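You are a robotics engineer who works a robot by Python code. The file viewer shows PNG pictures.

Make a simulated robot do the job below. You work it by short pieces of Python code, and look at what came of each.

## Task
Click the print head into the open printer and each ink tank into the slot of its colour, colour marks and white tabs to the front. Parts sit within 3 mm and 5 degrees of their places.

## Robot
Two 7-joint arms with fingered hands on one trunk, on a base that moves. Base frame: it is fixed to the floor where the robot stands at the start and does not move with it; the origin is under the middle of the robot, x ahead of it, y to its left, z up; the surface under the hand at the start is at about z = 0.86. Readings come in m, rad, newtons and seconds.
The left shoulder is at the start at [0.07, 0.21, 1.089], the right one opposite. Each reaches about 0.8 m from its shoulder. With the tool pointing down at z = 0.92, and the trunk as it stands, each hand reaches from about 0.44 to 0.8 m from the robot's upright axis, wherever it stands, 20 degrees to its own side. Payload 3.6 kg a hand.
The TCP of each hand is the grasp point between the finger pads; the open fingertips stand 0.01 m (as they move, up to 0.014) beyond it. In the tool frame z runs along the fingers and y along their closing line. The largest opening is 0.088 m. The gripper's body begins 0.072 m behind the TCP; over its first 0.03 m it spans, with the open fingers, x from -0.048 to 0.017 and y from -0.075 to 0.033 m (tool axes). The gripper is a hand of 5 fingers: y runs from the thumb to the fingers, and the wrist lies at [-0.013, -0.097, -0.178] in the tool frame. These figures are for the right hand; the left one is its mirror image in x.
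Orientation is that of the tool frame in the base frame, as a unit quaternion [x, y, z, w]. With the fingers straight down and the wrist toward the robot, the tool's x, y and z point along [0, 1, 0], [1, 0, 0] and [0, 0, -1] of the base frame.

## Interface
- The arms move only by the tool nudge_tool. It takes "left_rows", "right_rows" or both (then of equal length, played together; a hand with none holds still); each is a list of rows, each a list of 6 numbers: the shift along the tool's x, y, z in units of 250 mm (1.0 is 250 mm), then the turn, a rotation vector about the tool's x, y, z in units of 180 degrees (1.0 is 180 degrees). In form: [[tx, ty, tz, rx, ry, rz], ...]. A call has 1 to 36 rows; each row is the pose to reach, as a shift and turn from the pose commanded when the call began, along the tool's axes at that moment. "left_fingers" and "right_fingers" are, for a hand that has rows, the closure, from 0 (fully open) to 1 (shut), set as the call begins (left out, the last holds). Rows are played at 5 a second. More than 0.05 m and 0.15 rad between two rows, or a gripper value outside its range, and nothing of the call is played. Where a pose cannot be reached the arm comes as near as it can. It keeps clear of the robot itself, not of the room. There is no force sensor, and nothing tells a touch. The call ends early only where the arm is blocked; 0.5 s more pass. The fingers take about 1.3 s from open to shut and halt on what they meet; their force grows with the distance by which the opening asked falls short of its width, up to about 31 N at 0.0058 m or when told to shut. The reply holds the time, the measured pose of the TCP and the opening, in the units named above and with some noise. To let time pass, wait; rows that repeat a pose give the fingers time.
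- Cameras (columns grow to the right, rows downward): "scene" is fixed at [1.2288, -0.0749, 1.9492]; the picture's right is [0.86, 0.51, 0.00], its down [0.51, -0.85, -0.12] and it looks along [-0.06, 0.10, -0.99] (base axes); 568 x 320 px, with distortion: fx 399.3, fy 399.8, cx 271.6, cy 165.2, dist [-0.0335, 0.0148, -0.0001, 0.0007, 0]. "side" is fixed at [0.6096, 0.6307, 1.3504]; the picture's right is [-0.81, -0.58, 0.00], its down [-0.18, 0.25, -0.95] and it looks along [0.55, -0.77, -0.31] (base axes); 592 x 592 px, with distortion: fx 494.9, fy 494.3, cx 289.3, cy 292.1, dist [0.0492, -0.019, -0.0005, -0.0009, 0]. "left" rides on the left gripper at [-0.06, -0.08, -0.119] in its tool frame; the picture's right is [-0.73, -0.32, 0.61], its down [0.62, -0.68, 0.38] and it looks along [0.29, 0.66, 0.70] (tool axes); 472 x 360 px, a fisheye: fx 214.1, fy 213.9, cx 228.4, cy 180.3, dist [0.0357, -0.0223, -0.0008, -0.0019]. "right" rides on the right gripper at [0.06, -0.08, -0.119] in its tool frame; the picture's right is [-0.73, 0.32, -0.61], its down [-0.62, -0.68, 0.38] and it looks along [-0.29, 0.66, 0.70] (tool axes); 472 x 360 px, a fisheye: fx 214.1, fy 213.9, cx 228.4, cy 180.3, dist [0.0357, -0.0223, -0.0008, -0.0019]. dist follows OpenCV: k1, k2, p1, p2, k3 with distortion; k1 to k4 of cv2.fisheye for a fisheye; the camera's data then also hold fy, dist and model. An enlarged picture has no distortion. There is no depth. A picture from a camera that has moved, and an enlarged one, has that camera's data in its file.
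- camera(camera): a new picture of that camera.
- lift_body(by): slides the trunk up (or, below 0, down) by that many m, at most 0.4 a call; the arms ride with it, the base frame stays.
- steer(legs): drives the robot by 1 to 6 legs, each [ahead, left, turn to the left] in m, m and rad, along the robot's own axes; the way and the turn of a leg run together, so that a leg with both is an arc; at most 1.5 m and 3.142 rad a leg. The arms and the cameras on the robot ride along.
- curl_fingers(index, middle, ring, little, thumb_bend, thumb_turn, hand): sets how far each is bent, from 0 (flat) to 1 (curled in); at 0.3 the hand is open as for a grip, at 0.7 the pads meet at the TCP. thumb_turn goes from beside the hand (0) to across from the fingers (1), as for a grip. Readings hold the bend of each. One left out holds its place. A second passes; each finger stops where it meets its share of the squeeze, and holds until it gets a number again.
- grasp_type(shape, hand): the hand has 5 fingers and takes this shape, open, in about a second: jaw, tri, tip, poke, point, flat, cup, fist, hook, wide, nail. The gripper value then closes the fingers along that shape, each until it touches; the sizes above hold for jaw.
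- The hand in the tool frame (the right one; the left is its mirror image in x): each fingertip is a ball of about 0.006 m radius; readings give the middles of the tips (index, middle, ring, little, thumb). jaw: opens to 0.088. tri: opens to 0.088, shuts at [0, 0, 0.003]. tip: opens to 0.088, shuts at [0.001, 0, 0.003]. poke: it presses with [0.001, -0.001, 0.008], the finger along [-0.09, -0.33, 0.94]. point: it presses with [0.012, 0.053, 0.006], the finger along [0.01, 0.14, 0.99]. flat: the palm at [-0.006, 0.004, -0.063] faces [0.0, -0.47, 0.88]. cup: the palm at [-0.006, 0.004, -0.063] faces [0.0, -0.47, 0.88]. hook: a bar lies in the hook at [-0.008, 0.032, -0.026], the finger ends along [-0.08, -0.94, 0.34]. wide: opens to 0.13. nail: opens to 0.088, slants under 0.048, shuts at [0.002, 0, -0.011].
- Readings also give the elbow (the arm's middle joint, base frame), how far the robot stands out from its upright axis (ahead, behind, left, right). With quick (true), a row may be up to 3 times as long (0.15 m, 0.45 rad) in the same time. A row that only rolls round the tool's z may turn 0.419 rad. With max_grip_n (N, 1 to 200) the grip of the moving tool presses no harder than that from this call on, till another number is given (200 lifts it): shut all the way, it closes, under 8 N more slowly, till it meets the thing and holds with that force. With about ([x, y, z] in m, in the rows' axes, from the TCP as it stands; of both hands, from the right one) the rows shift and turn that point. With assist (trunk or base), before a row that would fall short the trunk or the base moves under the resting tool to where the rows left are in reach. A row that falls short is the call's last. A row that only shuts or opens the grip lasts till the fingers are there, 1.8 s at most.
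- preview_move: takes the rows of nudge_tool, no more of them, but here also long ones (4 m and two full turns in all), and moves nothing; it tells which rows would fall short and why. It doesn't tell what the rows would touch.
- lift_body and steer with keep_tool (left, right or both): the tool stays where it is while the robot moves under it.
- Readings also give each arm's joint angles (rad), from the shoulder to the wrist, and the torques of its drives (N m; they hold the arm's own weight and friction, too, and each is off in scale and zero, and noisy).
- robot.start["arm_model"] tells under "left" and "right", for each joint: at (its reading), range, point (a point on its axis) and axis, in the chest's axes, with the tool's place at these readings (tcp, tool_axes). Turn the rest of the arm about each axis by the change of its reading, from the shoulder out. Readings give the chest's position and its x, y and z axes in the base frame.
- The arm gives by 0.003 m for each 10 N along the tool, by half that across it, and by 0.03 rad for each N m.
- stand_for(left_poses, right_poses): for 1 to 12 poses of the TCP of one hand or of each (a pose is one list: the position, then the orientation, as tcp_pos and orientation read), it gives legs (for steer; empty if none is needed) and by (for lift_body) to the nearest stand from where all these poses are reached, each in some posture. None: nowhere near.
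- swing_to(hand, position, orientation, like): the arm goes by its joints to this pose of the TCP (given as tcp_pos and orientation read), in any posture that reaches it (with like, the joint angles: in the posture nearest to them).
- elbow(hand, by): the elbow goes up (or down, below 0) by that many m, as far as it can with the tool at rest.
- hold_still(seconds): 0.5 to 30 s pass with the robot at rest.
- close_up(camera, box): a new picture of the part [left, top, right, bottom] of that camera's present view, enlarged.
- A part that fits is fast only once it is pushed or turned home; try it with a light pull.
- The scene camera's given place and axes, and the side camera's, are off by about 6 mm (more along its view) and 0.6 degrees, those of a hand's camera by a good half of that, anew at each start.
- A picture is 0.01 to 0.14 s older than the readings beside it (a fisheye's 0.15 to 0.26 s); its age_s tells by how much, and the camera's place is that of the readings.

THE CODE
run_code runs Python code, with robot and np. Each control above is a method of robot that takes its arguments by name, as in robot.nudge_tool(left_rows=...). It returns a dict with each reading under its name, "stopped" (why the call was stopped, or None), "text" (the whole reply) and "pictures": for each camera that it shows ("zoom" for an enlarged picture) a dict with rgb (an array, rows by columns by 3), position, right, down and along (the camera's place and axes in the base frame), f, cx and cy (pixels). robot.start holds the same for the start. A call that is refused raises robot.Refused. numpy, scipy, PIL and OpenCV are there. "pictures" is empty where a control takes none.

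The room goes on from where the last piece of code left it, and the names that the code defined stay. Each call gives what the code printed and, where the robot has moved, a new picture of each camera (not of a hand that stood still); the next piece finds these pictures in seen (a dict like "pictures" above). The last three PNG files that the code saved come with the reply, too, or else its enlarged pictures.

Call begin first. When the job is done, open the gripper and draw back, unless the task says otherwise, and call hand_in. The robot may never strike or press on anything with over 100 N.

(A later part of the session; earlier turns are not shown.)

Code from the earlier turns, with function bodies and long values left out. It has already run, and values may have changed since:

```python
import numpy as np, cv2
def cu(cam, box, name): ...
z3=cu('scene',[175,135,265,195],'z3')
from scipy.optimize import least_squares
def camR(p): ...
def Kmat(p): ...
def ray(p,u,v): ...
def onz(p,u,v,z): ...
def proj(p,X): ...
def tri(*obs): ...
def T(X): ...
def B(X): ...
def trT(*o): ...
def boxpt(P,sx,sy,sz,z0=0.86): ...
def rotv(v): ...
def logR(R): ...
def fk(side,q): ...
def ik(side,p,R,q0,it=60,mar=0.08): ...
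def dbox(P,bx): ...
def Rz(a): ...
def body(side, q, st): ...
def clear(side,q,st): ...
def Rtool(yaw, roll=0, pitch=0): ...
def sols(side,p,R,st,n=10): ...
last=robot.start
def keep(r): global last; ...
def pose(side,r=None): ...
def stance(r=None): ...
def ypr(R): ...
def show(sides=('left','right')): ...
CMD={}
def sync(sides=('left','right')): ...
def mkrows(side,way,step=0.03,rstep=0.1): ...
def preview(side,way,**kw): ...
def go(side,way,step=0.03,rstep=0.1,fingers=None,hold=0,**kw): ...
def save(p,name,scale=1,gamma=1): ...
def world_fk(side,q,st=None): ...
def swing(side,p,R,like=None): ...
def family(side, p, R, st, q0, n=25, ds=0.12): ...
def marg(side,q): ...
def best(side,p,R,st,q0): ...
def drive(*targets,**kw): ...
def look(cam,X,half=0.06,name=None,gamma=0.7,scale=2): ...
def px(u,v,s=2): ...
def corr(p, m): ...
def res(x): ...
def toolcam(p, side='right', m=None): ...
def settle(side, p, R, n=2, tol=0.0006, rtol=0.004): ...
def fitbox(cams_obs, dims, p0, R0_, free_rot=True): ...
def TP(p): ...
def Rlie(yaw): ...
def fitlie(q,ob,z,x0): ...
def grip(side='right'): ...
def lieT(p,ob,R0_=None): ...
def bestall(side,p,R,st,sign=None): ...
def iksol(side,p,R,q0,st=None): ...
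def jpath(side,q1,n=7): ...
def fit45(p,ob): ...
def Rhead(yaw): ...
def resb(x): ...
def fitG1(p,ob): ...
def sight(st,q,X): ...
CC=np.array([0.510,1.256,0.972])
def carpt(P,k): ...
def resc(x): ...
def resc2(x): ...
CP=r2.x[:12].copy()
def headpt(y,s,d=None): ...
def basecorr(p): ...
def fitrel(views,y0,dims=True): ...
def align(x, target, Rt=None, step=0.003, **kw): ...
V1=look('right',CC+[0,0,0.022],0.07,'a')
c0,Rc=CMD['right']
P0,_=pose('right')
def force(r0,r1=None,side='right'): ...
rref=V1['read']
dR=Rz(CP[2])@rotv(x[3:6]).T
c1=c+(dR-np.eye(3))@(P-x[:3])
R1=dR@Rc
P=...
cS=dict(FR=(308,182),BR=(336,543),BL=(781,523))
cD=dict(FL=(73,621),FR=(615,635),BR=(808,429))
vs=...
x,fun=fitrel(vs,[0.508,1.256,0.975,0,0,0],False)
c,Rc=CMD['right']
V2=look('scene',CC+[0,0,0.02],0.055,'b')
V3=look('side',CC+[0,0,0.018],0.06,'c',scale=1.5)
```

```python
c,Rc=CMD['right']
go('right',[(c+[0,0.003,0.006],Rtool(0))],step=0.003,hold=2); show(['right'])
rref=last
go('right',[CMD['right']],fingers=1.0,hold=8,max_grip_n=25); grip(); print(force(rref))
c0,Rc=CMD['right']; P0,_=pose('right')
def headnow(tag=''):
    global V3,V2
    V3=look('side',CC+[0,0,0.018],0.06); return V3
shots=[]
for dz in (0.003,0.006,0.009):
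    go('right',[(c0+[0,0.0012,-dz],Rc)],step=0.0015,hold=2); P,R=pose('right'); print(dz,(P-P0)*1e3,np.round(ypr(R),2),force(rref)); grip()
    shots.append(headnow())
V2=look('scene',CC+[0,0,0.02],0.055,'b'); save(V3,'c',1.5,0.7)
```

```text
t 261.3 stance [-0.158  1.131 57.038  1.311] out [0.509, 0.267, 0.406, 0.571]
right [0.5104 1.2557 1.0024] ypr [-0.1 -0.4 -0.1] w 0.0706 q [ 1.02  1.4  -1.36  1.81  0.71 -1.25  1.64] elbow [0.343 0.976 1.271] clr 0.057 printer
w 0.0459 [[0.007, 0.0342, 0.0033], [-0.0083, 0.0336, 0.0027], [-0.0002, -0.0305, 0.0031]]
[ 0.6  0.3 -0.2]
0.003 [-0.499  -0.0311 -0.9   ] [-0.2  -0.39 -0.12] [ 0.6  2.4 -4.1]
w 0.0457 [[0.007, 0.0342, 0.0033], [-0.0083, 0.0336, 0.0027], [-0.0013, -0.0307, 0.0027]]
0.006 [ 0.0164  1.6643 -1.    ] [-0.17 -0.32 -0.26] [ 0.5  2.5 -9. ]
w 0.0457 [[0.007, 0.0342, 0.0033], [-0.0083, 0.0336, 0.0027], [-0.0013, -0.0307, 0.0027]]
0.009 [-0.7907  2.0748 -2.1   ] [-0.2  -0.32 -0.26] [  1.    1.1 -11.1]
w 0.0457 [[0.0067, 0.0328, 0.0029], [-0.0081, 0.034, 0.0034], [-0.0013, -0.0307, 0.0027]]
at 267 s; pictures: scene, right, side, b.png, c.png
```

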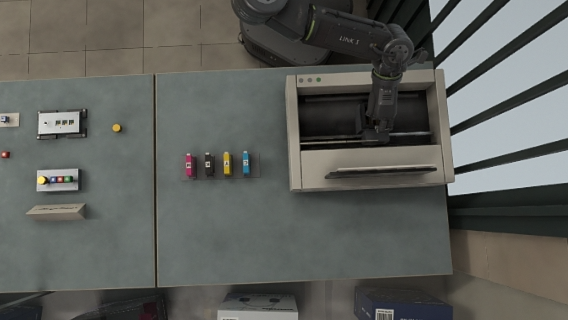

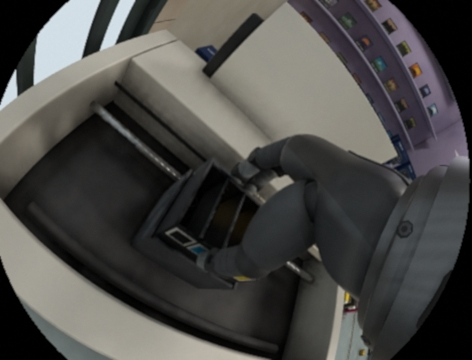

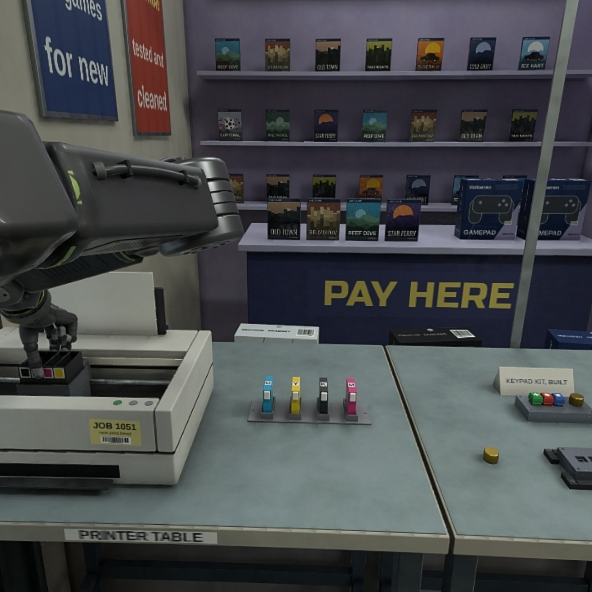

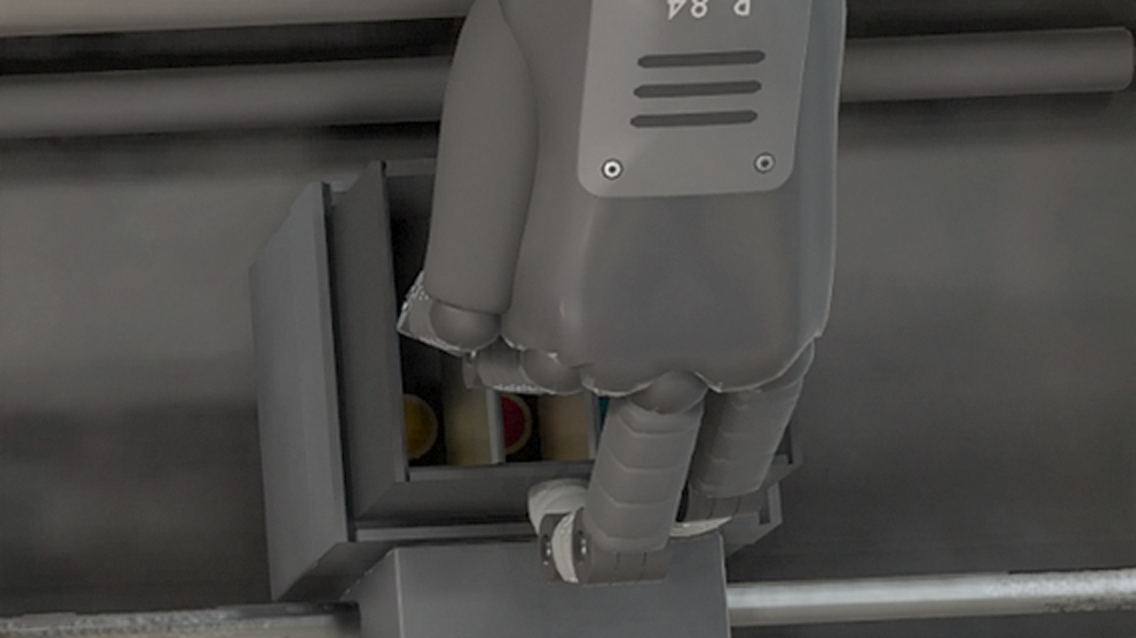

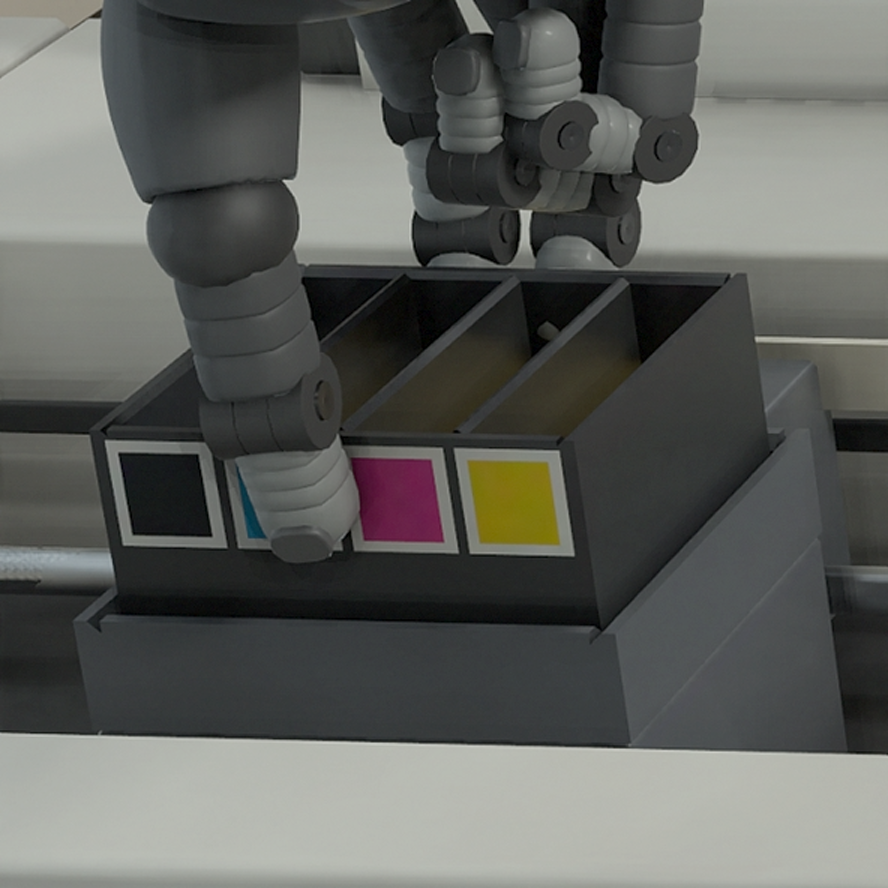

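```python
vs=[(V2,2,cS,[((-1,-1,1),(371,162)),((1,-1,1),(396,483)),((1,1,1),(802,464))]),
(V3,1.5,cD,[((-1,1,1),(89,432)),((-1,-1,1),(573,443)),((1,-1,1),(746,273))])]
x,fun=fitrel(vs,[0.508,1.256,0.975,0,0,0],False)
def yellow(p):
    im=p['rgb'].astype(float); m=(im[...,0]>1.8*im[...,2]+25)&(im[...,1]>1.6*im[...,2]+20)&(im[...,0]>70)
    n,l,st,cen=cv2.connectedComponentsWithStats(m.astype(np.uint8)); i=1+np.argmax(st[1:,4]); return cen[i],st[i,4]
y0=yellow(V3)[0]; print([yellow(s) for s in shots])
for dz in (0.012,0.015,0.018):
    go('right',[(c0+[0,0.0008,-dz],Rc)],step=0.0015,hold=2); P,R=pose('right'); headnow(); dy=(yellow(V3)[0]-y0)[1]
    print(dz,(P-P0)*1e3,np.round(ypr(R),2),force(rref),'mark down px',dy); grip()
    if dy>18 or last.get('stopped'): break
V2=look('scene',CC+[0,0,0.02],0.055,'b'); save(V3,'c',1.5,0.7)
```

```text
offset to pocket (mm) [  0.29   0.1  -11.43] (z over rim) turn deg [ 0.22 -0.4   0.09] dims [0.0576 0.0705 0.04  ] max res 2.8
[(array([346.7195, 332.0399]), np.int32(2906)), (array([343.9659, 333.9346]), np.int32(2904)), (array([342.1388, 334.7069]), np.int32(2903))]
0.012 [-1.1226  1.9339 -4.    ] [-0.06 -0.24 -0.41] [  0.1  -0.8 -14.1] mark down px 1.2797613573254125
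w 0.0458 [[0.0067, 0.0328, 0.0029], [-0.0061, 0.0326, 0.0025], [0.0003, -0.0309, 0.0028]]
0.015 [-0.6662  0.0787 -7.8   ] [-0.31 -0.27 -0.52] [ -0.3   1.6 -15.3] mark down px 19.23170215045411
w 0.0458 [[0.0071, 0.034, 0.0033], [-0.0071, 0.0341, 0.0033], [0.0004, -0.0306, 0.002]]
at 269 s; pictures: scene, right, side, b.png, c.png
```

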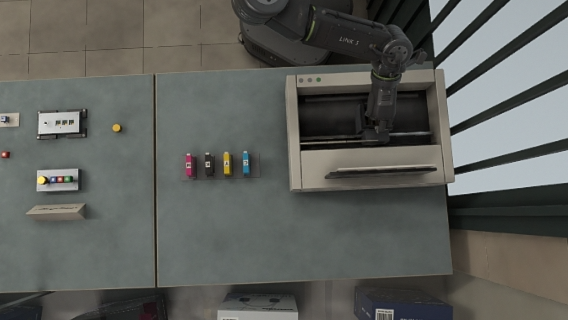

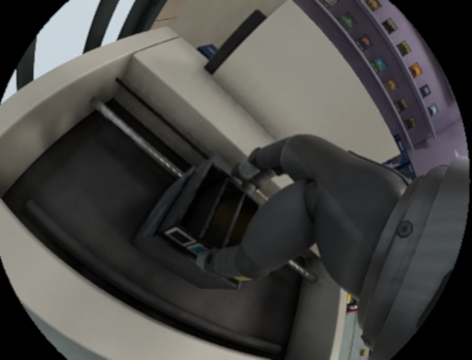

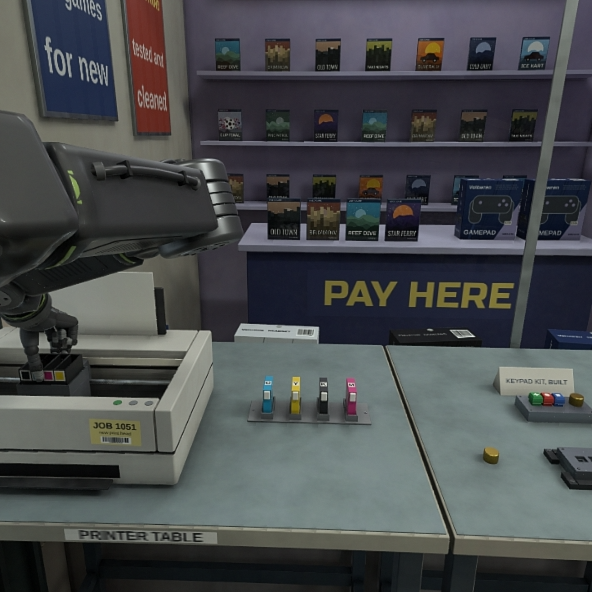

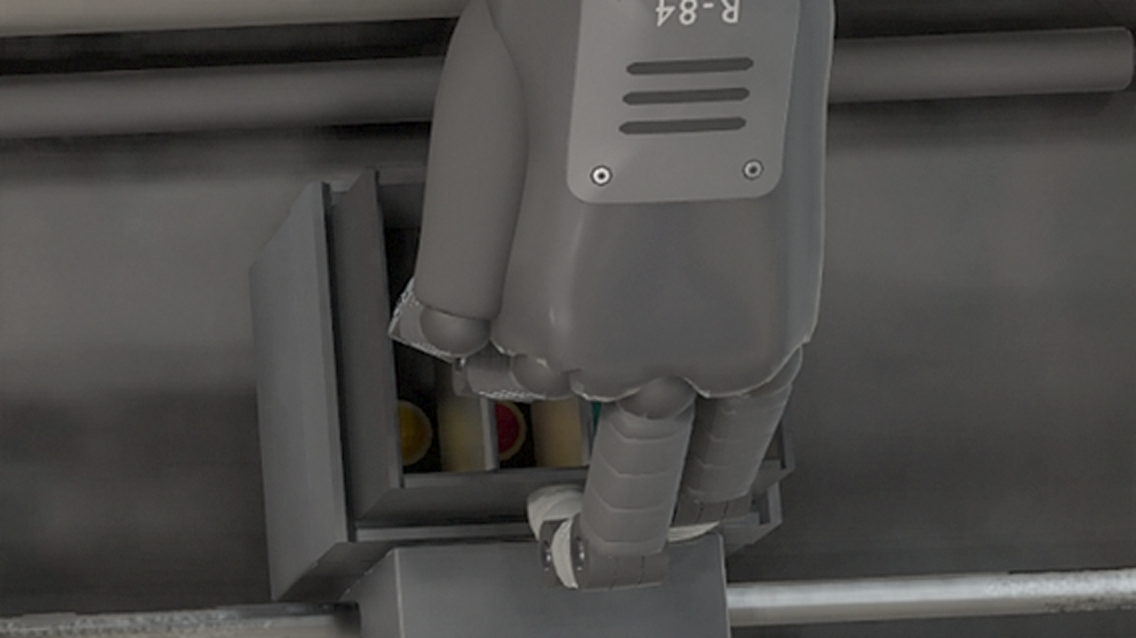

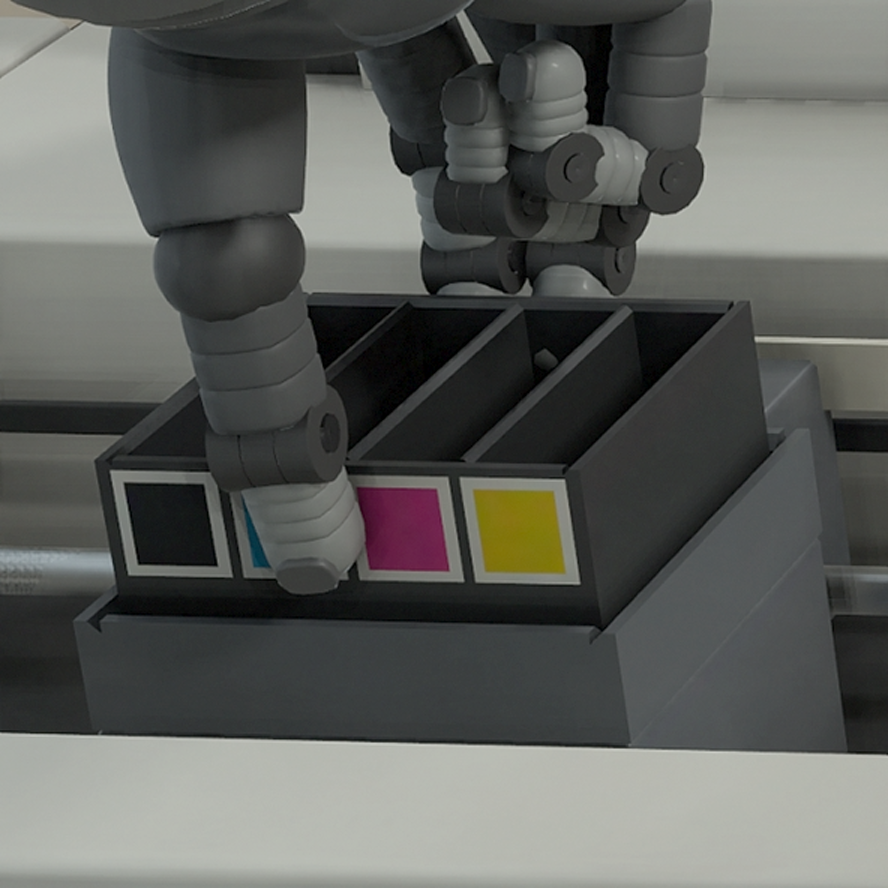

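```python
vs=[(V2,2,cS,[((-1,-1,1),(364,170)),((1,-1,1),(390,490)),((1,1,1),(793,470))]),
(V3,1.5,cD,[((-1,1,1),(94,460)),((-1,-1,1),(577,472)),((1,-1,1),(749,301))])]
x,fun=fitrel(vs,[0.508,1.256,0.975,0,0,0],False)
for dz in (0.018,0.021,0.024):
    go('right',[(c0+[0,0.0008,-dz],Rc)],step=0.0015,hold=2); P,R=pose('right'); headnow(); dy=(yellow(V3)[0]-y0)[1]
    F=force(rref); print(dz,(P-P0)*1e3,np.round(ypr(R),2),F,'mark down px',dy); grip()
    if F[2]<-26 or last.get('stopped'): break
V2=look('scene',CC+[0,0,0.02],0.055,'b'); save(V3,'c',1.5,0.7)
```

```text
offset to pocket (mm) [  0.23   0.2  -16.09] (z over rim) turn deg [ 0.34 -0.27  0.16] dims [0.0576 0.0705 0.04  ] max res 2.6
0.018 [-0.5826  0.0238 -8.3   ] [-0.06 -0.27 -0.52] [ -0.5  -1.1 -19.4] mark down px 19.29763242314999
w 0.0458 [[0.0071, 0.034, 0.0033], [-0.0071, 0.0341, 0.0033], [0.0004, -0.0306, 0.002]]
0.021 [-0.0598  0.6375 -9.5   ] [-0.2  -0.31 -0.63] [ -0.2   1.8 -25.1] mark down px 19.34937130731646
w 0.0458 [[0.0071, 0.034, 0.0033], [-0.0071, 0.0341, 0.0033], [0.0004, -0.0306, 0.002]]
0.024 [-1.0939  1.7954 -8.4   ] [-0.17 -0.09 -0.69] [ -1.9   1.4 -29.7] mark down px 19.38389726531676
w 0.0456 [[0.0071, 0.034, 0.0033], [-0.0071, 0.0341, 0.0033], [-0.0006, -0.0308, 0.002]]
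at 272 s; pictures: scene, side, b.png, c.png
```

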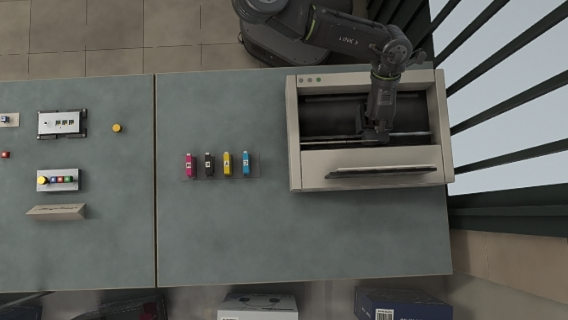

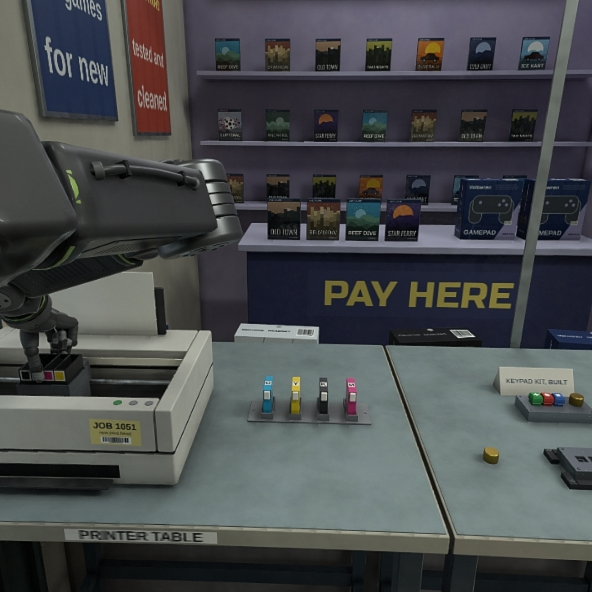

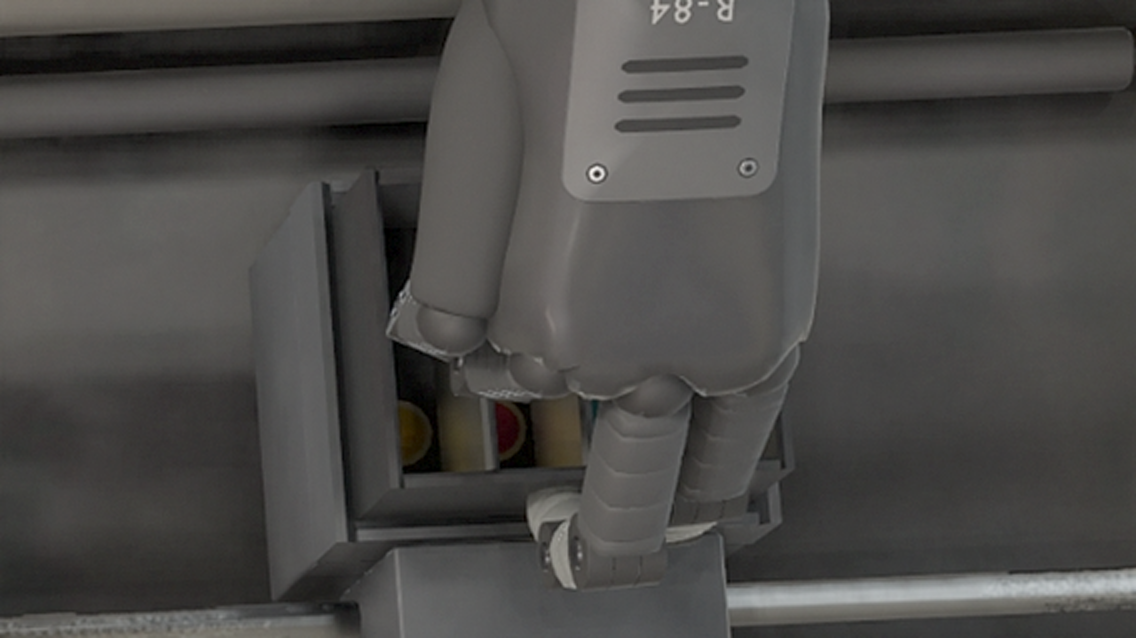

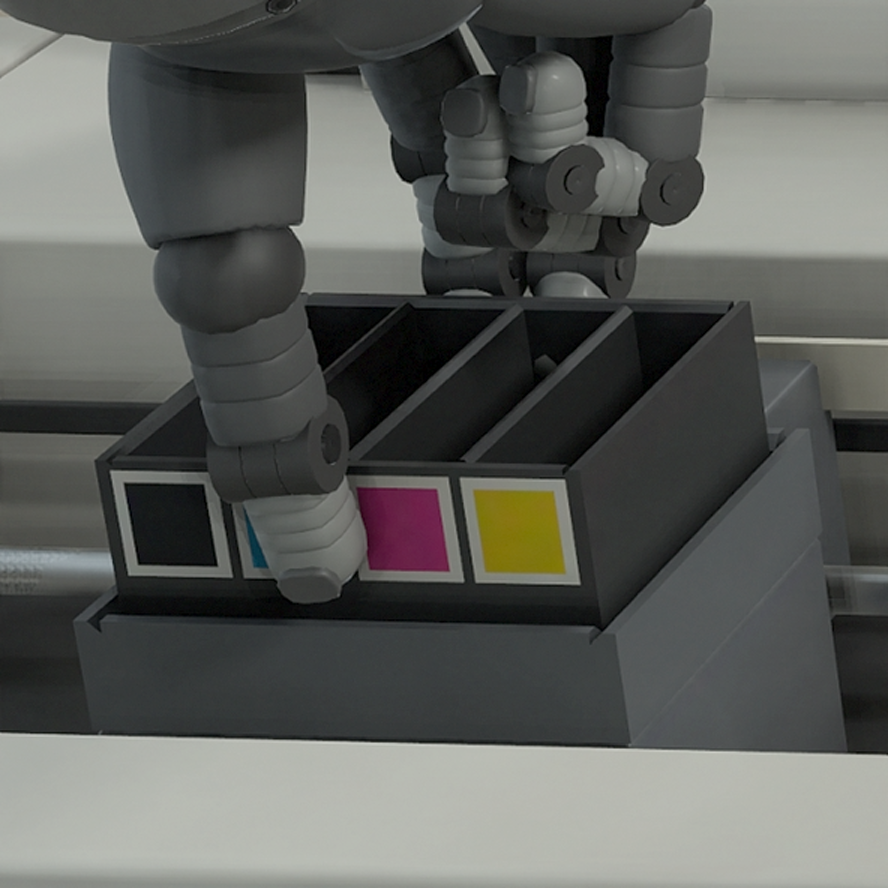

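```python
go('right',[(c0+[0,0.0008,-0.009],Rc)],step=0.003,hold=1); headnow(); print(force(rref),(yellow(V3)[0]-y0)[1])
for dz in (0.006,0.004,0.002):
    go('right',[(c0+[0,0.0008,-dz],Rc)],step=0.001,hold=2); P,R=pose('right'); headnow(); dy=(yellow(V3)[0]-y0)[1]
    F=force(rref); print(dz,(P-P0)*1e3,F,'mark down px',dy)
    if F[2]>7.5 or dy<17: break
save(V3,'c',1.5,0.7)
```

```text
[ 0.7 -0.4 -0.7] 19.28589614424078
0.006 [-0.6187  1.2439 -5.4   ] [2.  0.9 4.5] mark down px 19.17854371068887
0.004 [-0.3417  1.3012 -5.1   ] [2.9 1.2 6.4] mark down px 18.97393014635753
0.002 [-1.7503  0.4319 -4.8   ] [ 1.2 -1.3 12.7] mark down px 15.734734607865107
at 277 s; pictures: scene, right, side, c.png
```

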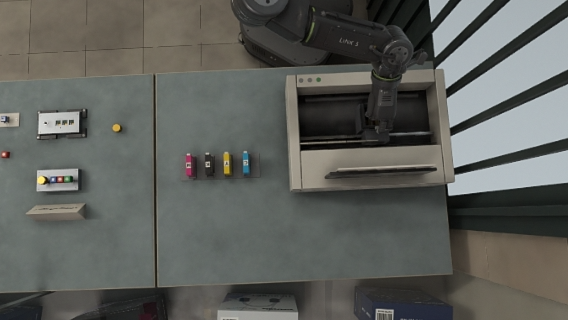

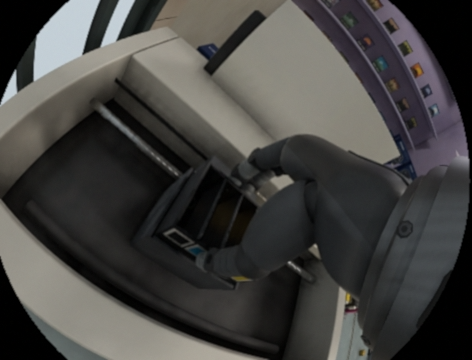

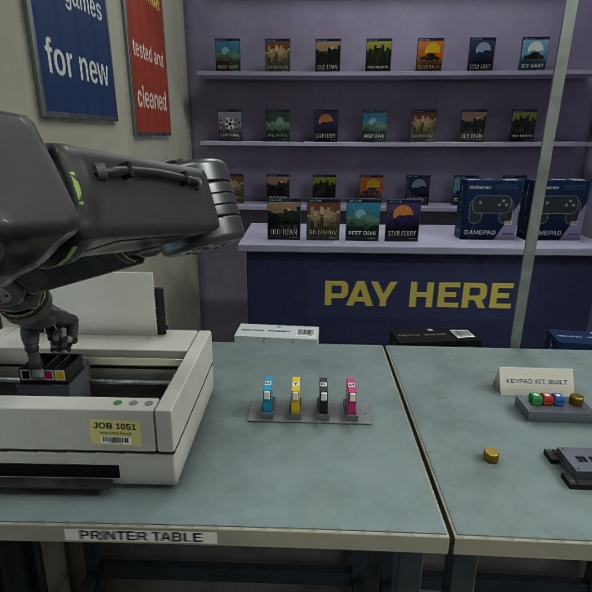

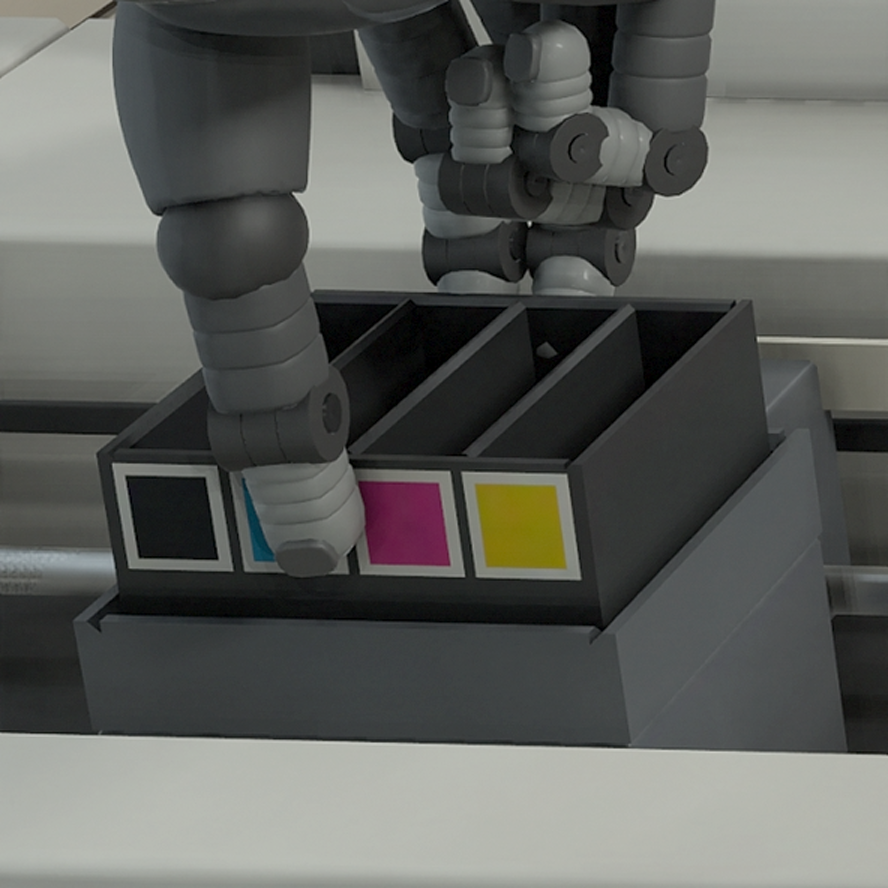

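```python
for dz in (0.010,0.016,0.020):
    go('right',[(c0+[0,0.0008,-dz],Rc)],step=0.002,hold=2); headnow(); print(dz,force(rref),(yellow(V3)[0]-y0))
go('right',[(c0+[0,0.0008,-0.009],Rc)],step=0.003,hold=1); print(force(rref))
go('right',[CMD['right']],fingers=0.3,hold=3); go('right',[CMD['right']],fingers=0.2,hold=2); grip()
headnow(); print(yellow(V3)[0]-y0)
go('right',[(np.array([0.508,1.256,1.06]),Rtool(0))],step=0.012,hold=2); show(['right'])
V1=look('right',CC+[0,0,0.018],0.06,'a')
go('right',[(np.array([0.508,1.12,1.07]),Rtool(0))],hold=2)
V1b=look('right',CC+[0,0,0.018],0.06)
V2=look('scene',CC+[0,0,0.02],0.055,'b'); headnow(); save(V3,'c',1.5,0.7); print(yellow(V3)[0]-y0)
```

```text
0.01 [ 0.9  1.7 -3.8] [ 5.0234 15.4197]
0.016 [ -1.1   0.8 -13. ] [ 3.8577 19.023 ]
0.02 [ -0.6  -0.  -20.4] [ 3.8995 19.2304]
[ 0.5  0.9 -2.1]
w 0.068 [[0.0074, 0.0405, 0.0025], [-0.0077, 0.0407, 0.0031], [-0.0008, -0.043, 0.0023]]
[ 3.9122 19.2221]
t 286.5 stance [-0.16   1.133 57.038  1.31 ] out [0.51, 0.267, 0.406, 0.575]
right [0.5102 1.256  1.0578] ypr [-0.2 -0.4 -0. ] w 0.068 q [ 1.07  1.44 -1.26  1.87  0.8  -1.36  1.55] elbow [0.339 0.965 1.287] clr 0.09 paper
[ 3.9107 19.2333]
at 288 s; pictures: scene, right, side, a.png, b.png, c.png
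```

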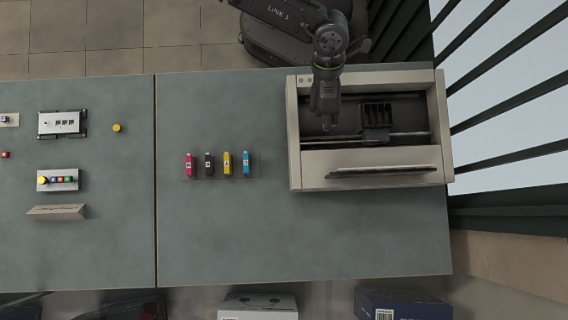

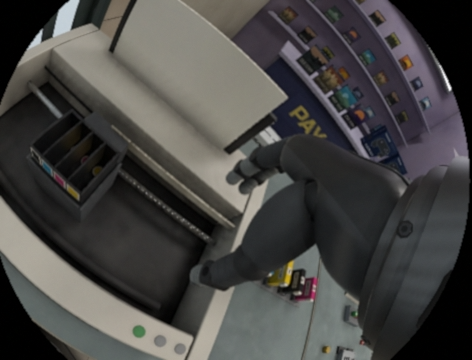

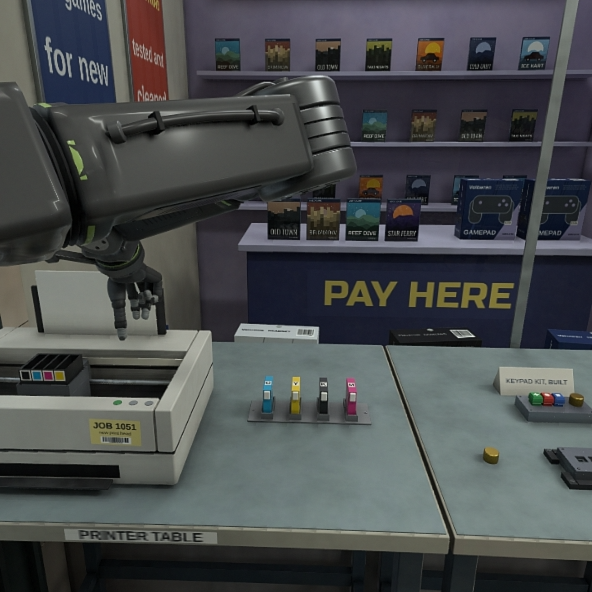

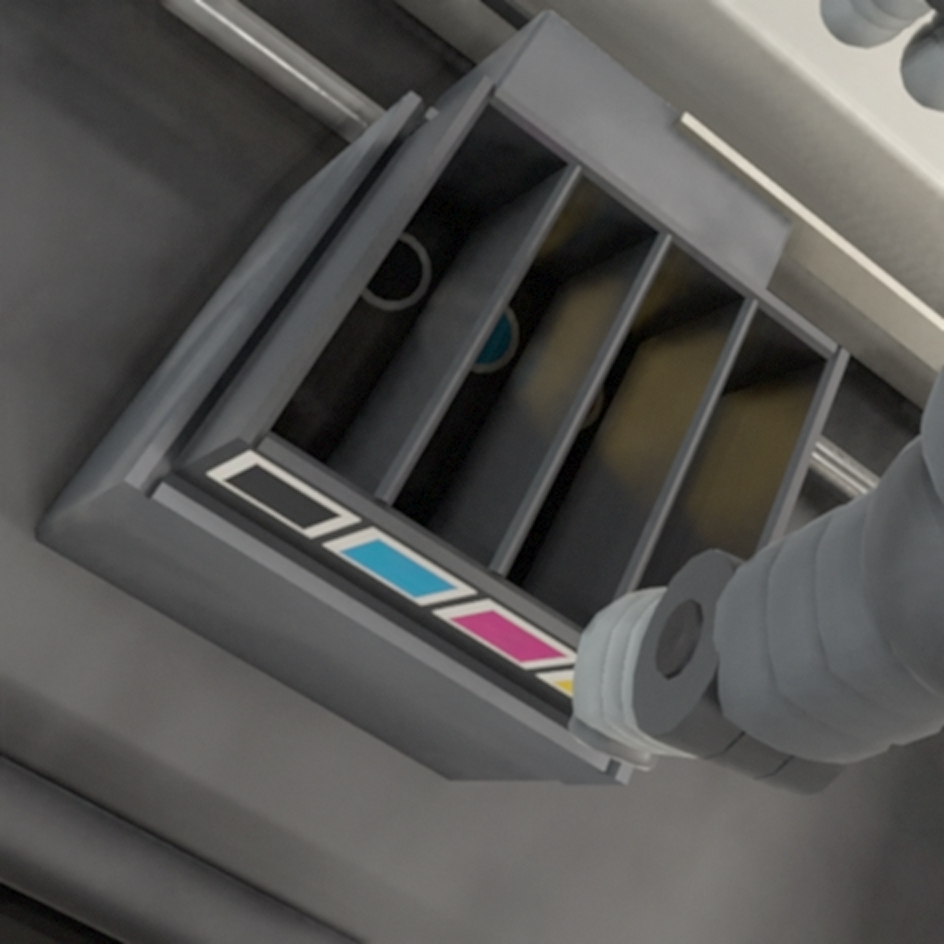

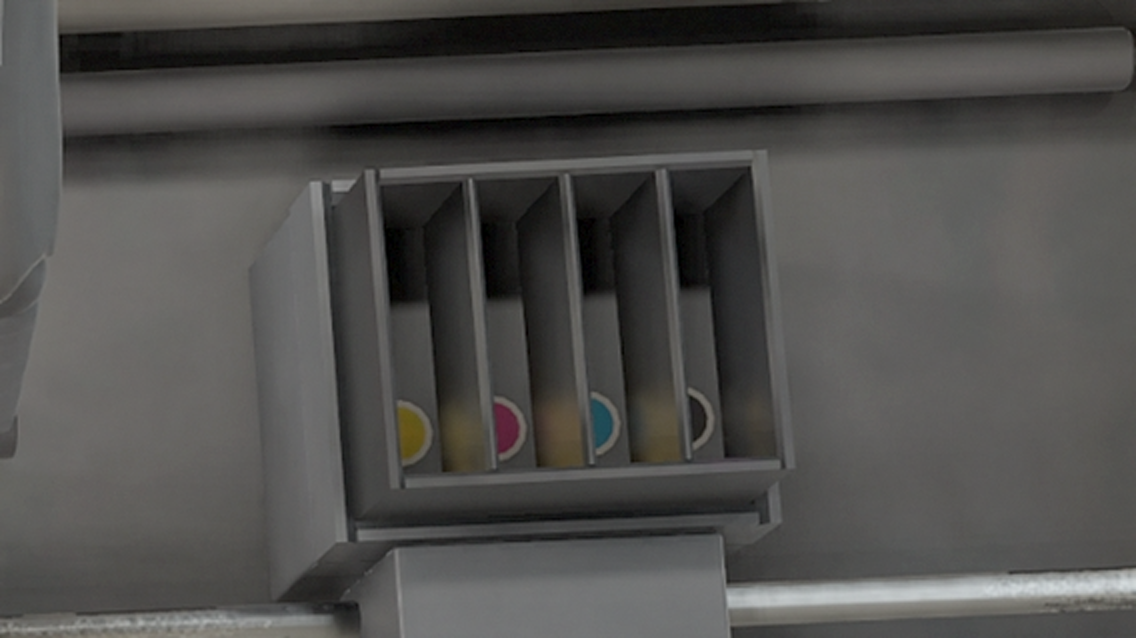

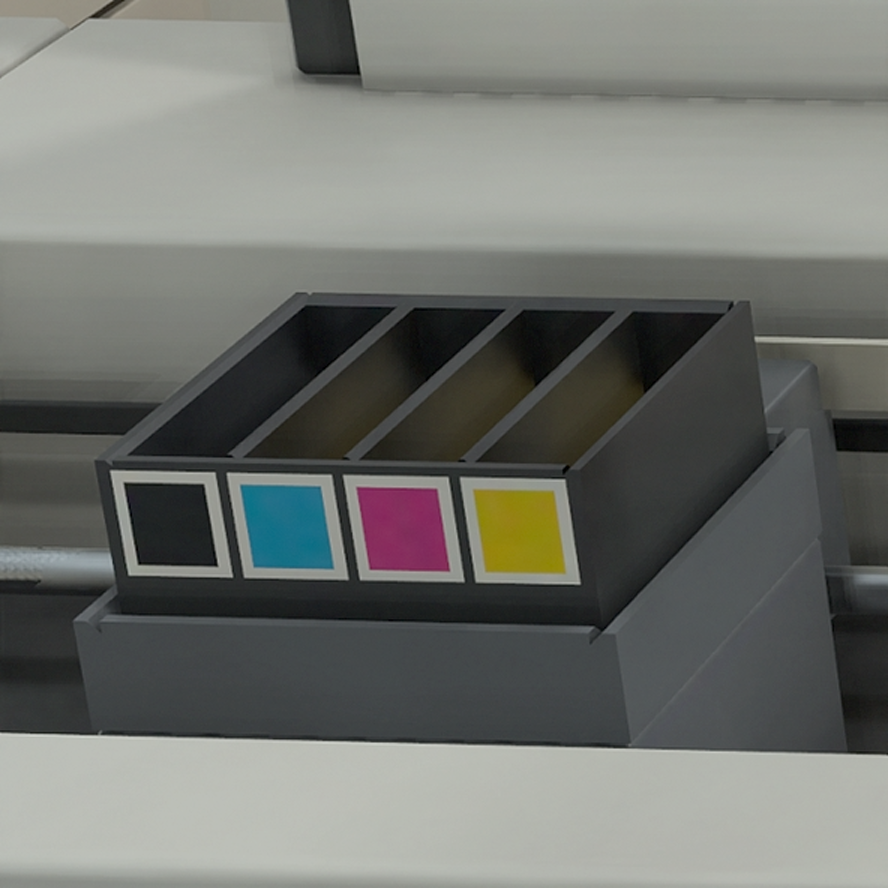

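```python
vs=[(V1,2,dict(FL=(123,479),BL=(412,91),FR=(625,786)),[((-1,1,1),(243,440)),((1,1,1),(487,76)),((1,-1,1),(850,355))]),
(V2,2,cS,[((-1,-1,1),(364,170)),((1,-1,1),(390,490)),((1,1,1),(793,468)),((-1,1,1),(766,150))]),
(V3,1.5,cD,[((-1,1,1),(94,460)),((-1,-1,1),(577,472)),((1,-1,1),(749,301)),((1,1,1),(296,293))])]
XH,fun=fitrel(vs,[0.508,1.256,0.964,0,0,0],False); HSEAT=(V1,V2,V3)
ztop=XH[2]+0.04; print('head top',ztop)
qs=TP(basecorr(V2)); qd=TP(basecorr(V3))
for nm,uv in [('d1f',(472,179)),('d1b',(495,469)),('d2f',(566,174)),('d2b',(591,465)),('d3f',(663,169)),('d3b',(689,460)),('inFR',(382,185)),('inFL',(752,167)),('inBL',(778,459)),('inBR',(404,476))]:
    print(nm,np.round((onz(qs,*px(*uv),ztop-(0.001 if nm[0]=='i' else 0))-XH[:3])*1e3,1))
# floor depth from the corner of the cyan slot's floor (left wall x front wall), seen from above
for nm,uv,yy in [('floor C',(610,216),0.0161),('floor M',(517,221),-0.0011),('floor K',(705,212),0.0333)]:
    o,d=ray(qs,*px(*uv)); t=(XH[1]+yy-o[1])/d[1]; print(nm,np.round((o+t*d-XH[:3])*1e3,1))
keep(robot.grasp_type(shape='tip',hand='right'))
TC={'C':0.9225,'Y':0.873,'K':0.8235,'M':0.7735}
way=[(np.array([0.58,0.95,1.06]),Rtool(0)),(np.array([0.60,0.915,0.975]),Rtool(0))]
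r=preview('right',way)
go('right',way,step=0.02,hold=2,fingers=0.15); show(['right']); grip()
TK=np.array([0.604,0.922,0.895])
t1=look('right',TK,0.05,'a'); t2=look('scene',TK,0.04,'b'); t3=look('side',TK,0.045,'c',scale=1.5)
```

```text
offset to pocket (mm) [ -0.21   0.09 -16.05] (z over rim) turn deg [0.25 0.02 0.4 ] dims [0.0576 0.0705 0.04  ] max res 2.7
head top 1.0035654721393432
d1f [-25.8 -17.1  40. ]
d1b [ 26.6 -17.   40. ]
d2f [-25.9  -0.4  40. ]
d2b [26.7 -0.2 40. ]
d3f [-26.   16.7  40. ]
d3b [26.6 17.1 40. ]
inFR [-25.7 -32.8  39. ]
inFL [-25.9  32.8  39. ]
inBL [26.9 33.  39. ]
inBR [ 26.9 -32.8  39. ]
floor C [-26.4  16.1   7.6]
floor M [-26.1  -1.1   8.2]
floor K [-26.2  33.3   8.1]
every row is in reach
right fingertips at the last pose, as now bent (base frame): [[1.123, -0.042, 0.972], [1.086, -0.002, 1.011], [1.074, -0.007, 1.021], [1.066, -0.011, 1.026], [1.067, 0.041, 0.973]]
t 293.6 stance [-0.158  1.129 57.038  1.31 ] out [0.268, 0.267, 0.406, 0.802]
right [0.601  0.9159 0.9752] ypr [ 0.1 -0.2 -0.2] w 0.0738 q [ 1.01  1.86 -1.84  1.34  1.32 -0.28  0.89] elbow [0.277 0.866 1.334] clr 0.097 tanks
w 0.0738 [[0.0006, 0.0442, 0.0032], [-0.0071, -0.0027, -0.0389], [0.0005, -0.0442, 0.0015]]
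at 294 s; pictures: scene, right, side, a.png, b.png, c.png
```

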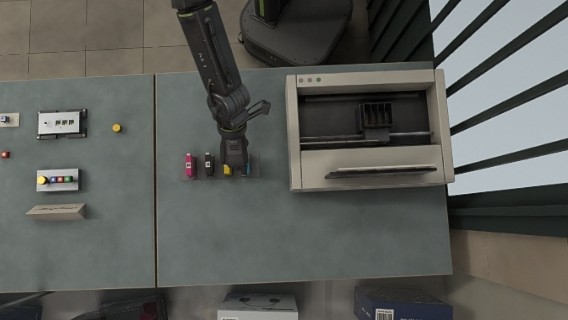

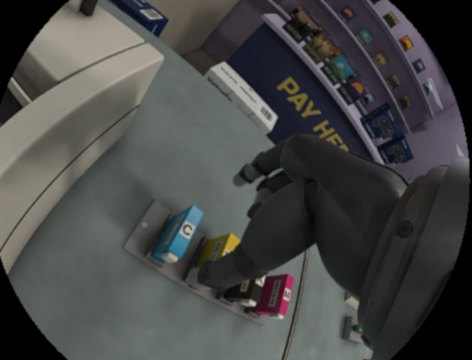

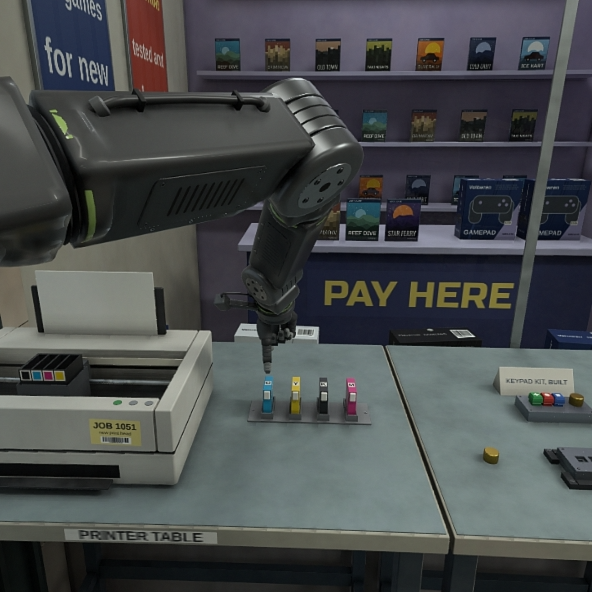

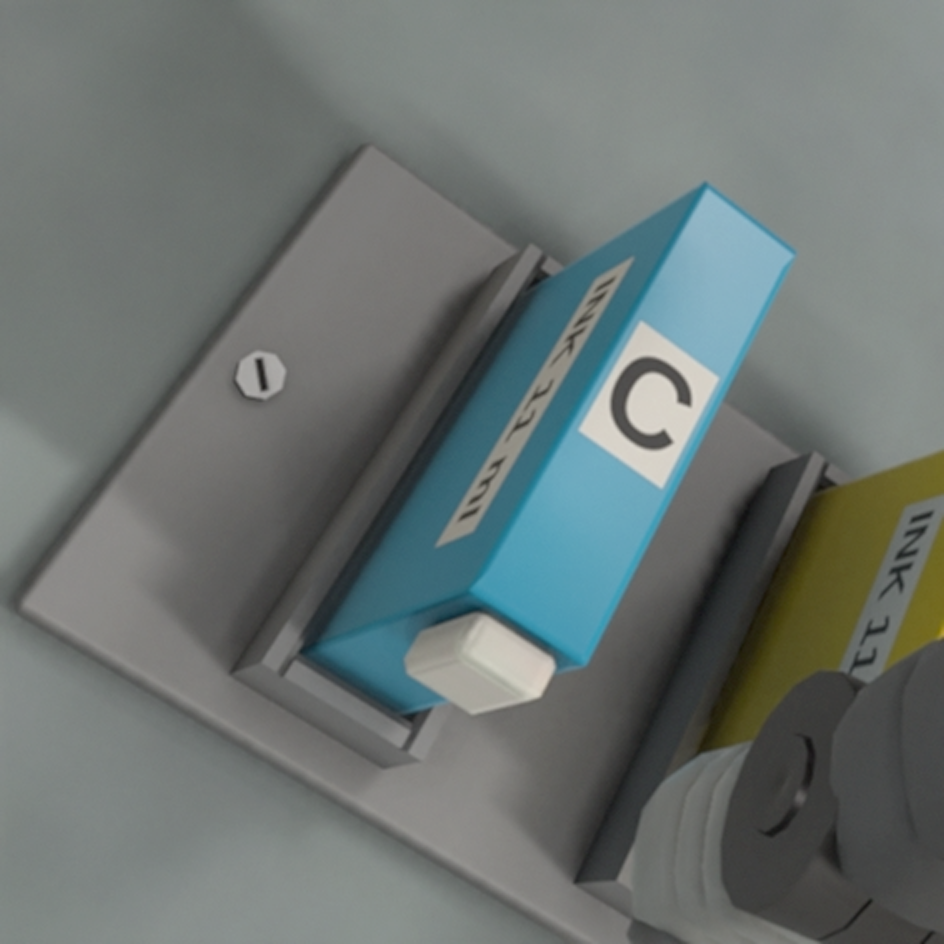

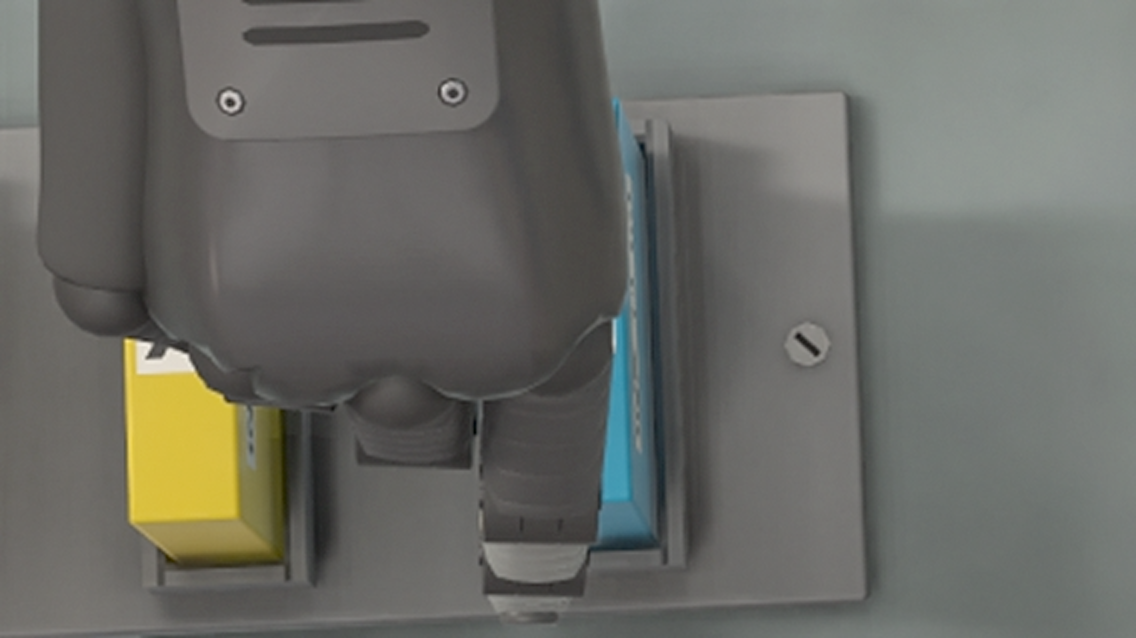

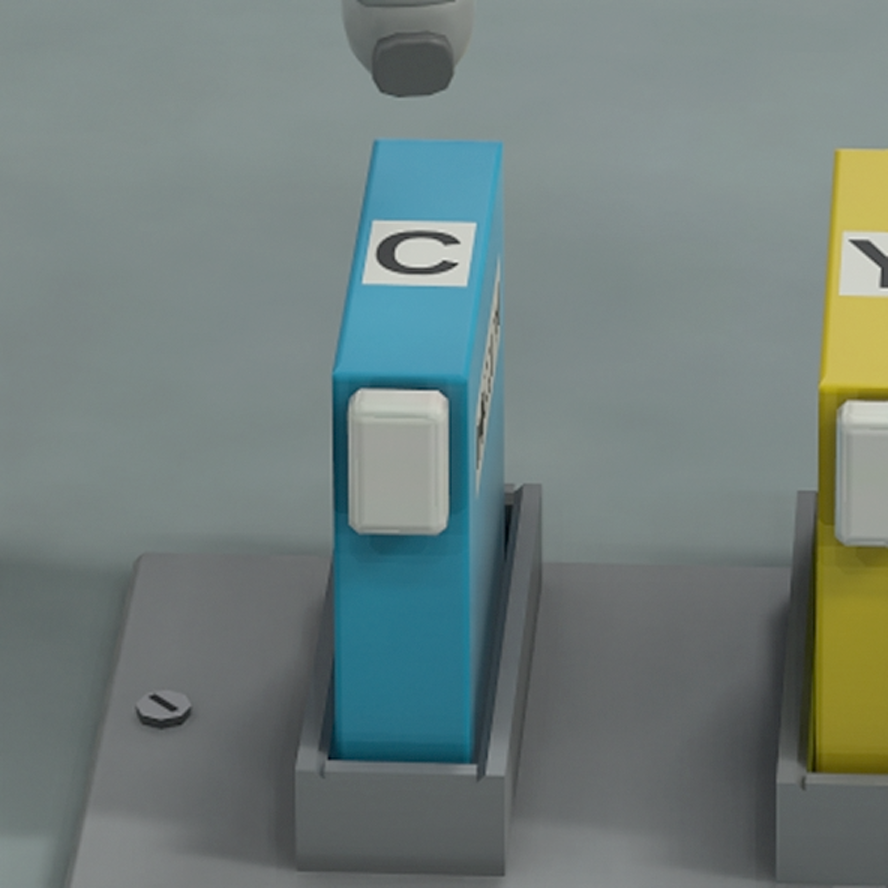

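```python
def tankloc(k,D):
    dx,dy,lx,ly,lo=D[:5]
    return {'FL':(-dx/2,dy/2,0),'FR':(-dx/2,-dy/2,0),'BL':(dx/2,dy/2,0),'BR':(dx/2,-dy/2,0),
            'lFL':(lo-lx/2,ly/2,0.0002),'lFR':(lo-lx/2,-ly/2,0.0002),'lBL':(lo+lx/2,ly/2,0.0002),'lBR':(lo+lx/2,-ly/2,0.0002),'lC':(lo,0,0.0002)}[k]
z3d=dict(z3); z3d['cam']='scene'
tob=[(t1,2,dict(BL=(706,181),BR=(796,253),FL=(470,592),FR=(586,665),lBL=(641,320),lBR=(720,379),lFR=(661,488),lFL=(578,430)),(260,375)),
     (t3,1.5,dict(BL=(374,140),BR=(502,143),FL=(333,373),FR=(468,378),lBL=(372,221),lBR=(476,223),lFR=(468,287),lFL=(363,284)),(163,706)),
     (z3d,1,dict(lC=(420,146)),(482,158))]
def rest(x):
    out=[]
    for i,(p,s,ob,scr) in enumerate(tob):
        e=x[14+6*i:20+6*i]; q=TP(corr(basecorr(p),e)); hand=p['cam']=='right'
        for k,uv in ob.items(): out+=list((proj(q,x[:3]+rotv(x[3:6])@tankloc(k,x[6:11]))[0]-px(*uv,s))/0.7)
        out+=list((proj(q,x[11:14])[0]-px(*scr,s))/0.7)
        out+=list(e[:3]/0.001)+list(e[3:]/(0.004 if hand else 0.001))
    return np.r_[out,x[3:5]/0.01]
r=least_squares(rest,np.r_[0.604,0.922,0.919,0,0,0,0.05,0.0135,0.013,0.011,0,0.605,0.953,0.864,np.zeros(18)],x_scale=0.001)
print(r.x[:14],np.degrees(r.x[3:6]),r.x[14:].reshape(3,6),np.round(r.fun,1),sep='\n')
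TD=r.x[6:11].copy(); XT=r.x[:6].copy()
q1_=TP(corr(basecorr(t1),r.x[14:20])); q3_=TP(corr(basecorr(t3),r.x[20:26]))
for nm,a,b in [('tab front bottom-left',(407,668),(353,531)),('tab front top-left',(460,652),(352,415)),('tab front top-right',(530,698),(441,416)),('holder FL top',(263,665),(296,760)),('holder FR top',(423,760),(505,765)),('holder FL bottom',(232,674),(298,869))]:
    X,e=tri((q1_,*px(*a)),(q3_,*px(*b,1.5))); print(nm,np.round((X-XT[:3])*1e3,1),e)
```

```text
[ 0.6006  0.9217  0.9225  0.0043  0.0048 -0.0013  0.0515  0.0138  0.0139  0.011   0.      0.6009  0.9496  0.8677]
[ 0.2443  0.2744 -0.0749]
[[-0.0009 -0.0006 -0.0002  0.0016 -0.003   0.0018]
 [ 0.0004 -0.0002  0.      0.0003  0.0003 -0.0001]
 [-0.0007 -0.0001 -0.      0.0001 -0.0008 -0.    ]]
[-0.6  0.4  0.4 -0.4  0.1 -1.2 -0.4  0.8 -0.3  0.2 -0.4 -0.5  0.9  0.8  0.3 -0.  -0.  -0.2 -0.9 -0.6 -0.2  0.4 -0.8  0.5  0.  -0.3 -0.4  0.1  0.3
  0.8  0.1 -0.4  0.9 -0.3  0.5  0.4 -0.7 -0.3 -0.8 -0.1 -0.1  0.   0.4 -0.2  0.   0.3  0.3 -0.1  0.2  0.1 -0.5 -0.2 -0.7 -0.1 -0.   0.1 -0.8 -0.
  0.4  0.5]
tab front bottom-left [-30.2   4.5 -15.2] [0.0002, 0.0002]
tab front top-left [-30.3   4.5  -1.8] [0.0002, 0.0002]
tab front top-right [-30.2  -4.2  -2. ] [0.0002, 0.0002]
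holder FL top [-29.9  10.9 -42.4] [0.0, 0.0]
holder FR top [-29.5 -10.5 -42.7] [0.0002, 0.0002]
holder FL bottom [-29.1  10.7 -55.7] [0.0002, 0.0002]
at 294 s; pictures: none, as the robot has not moved
```

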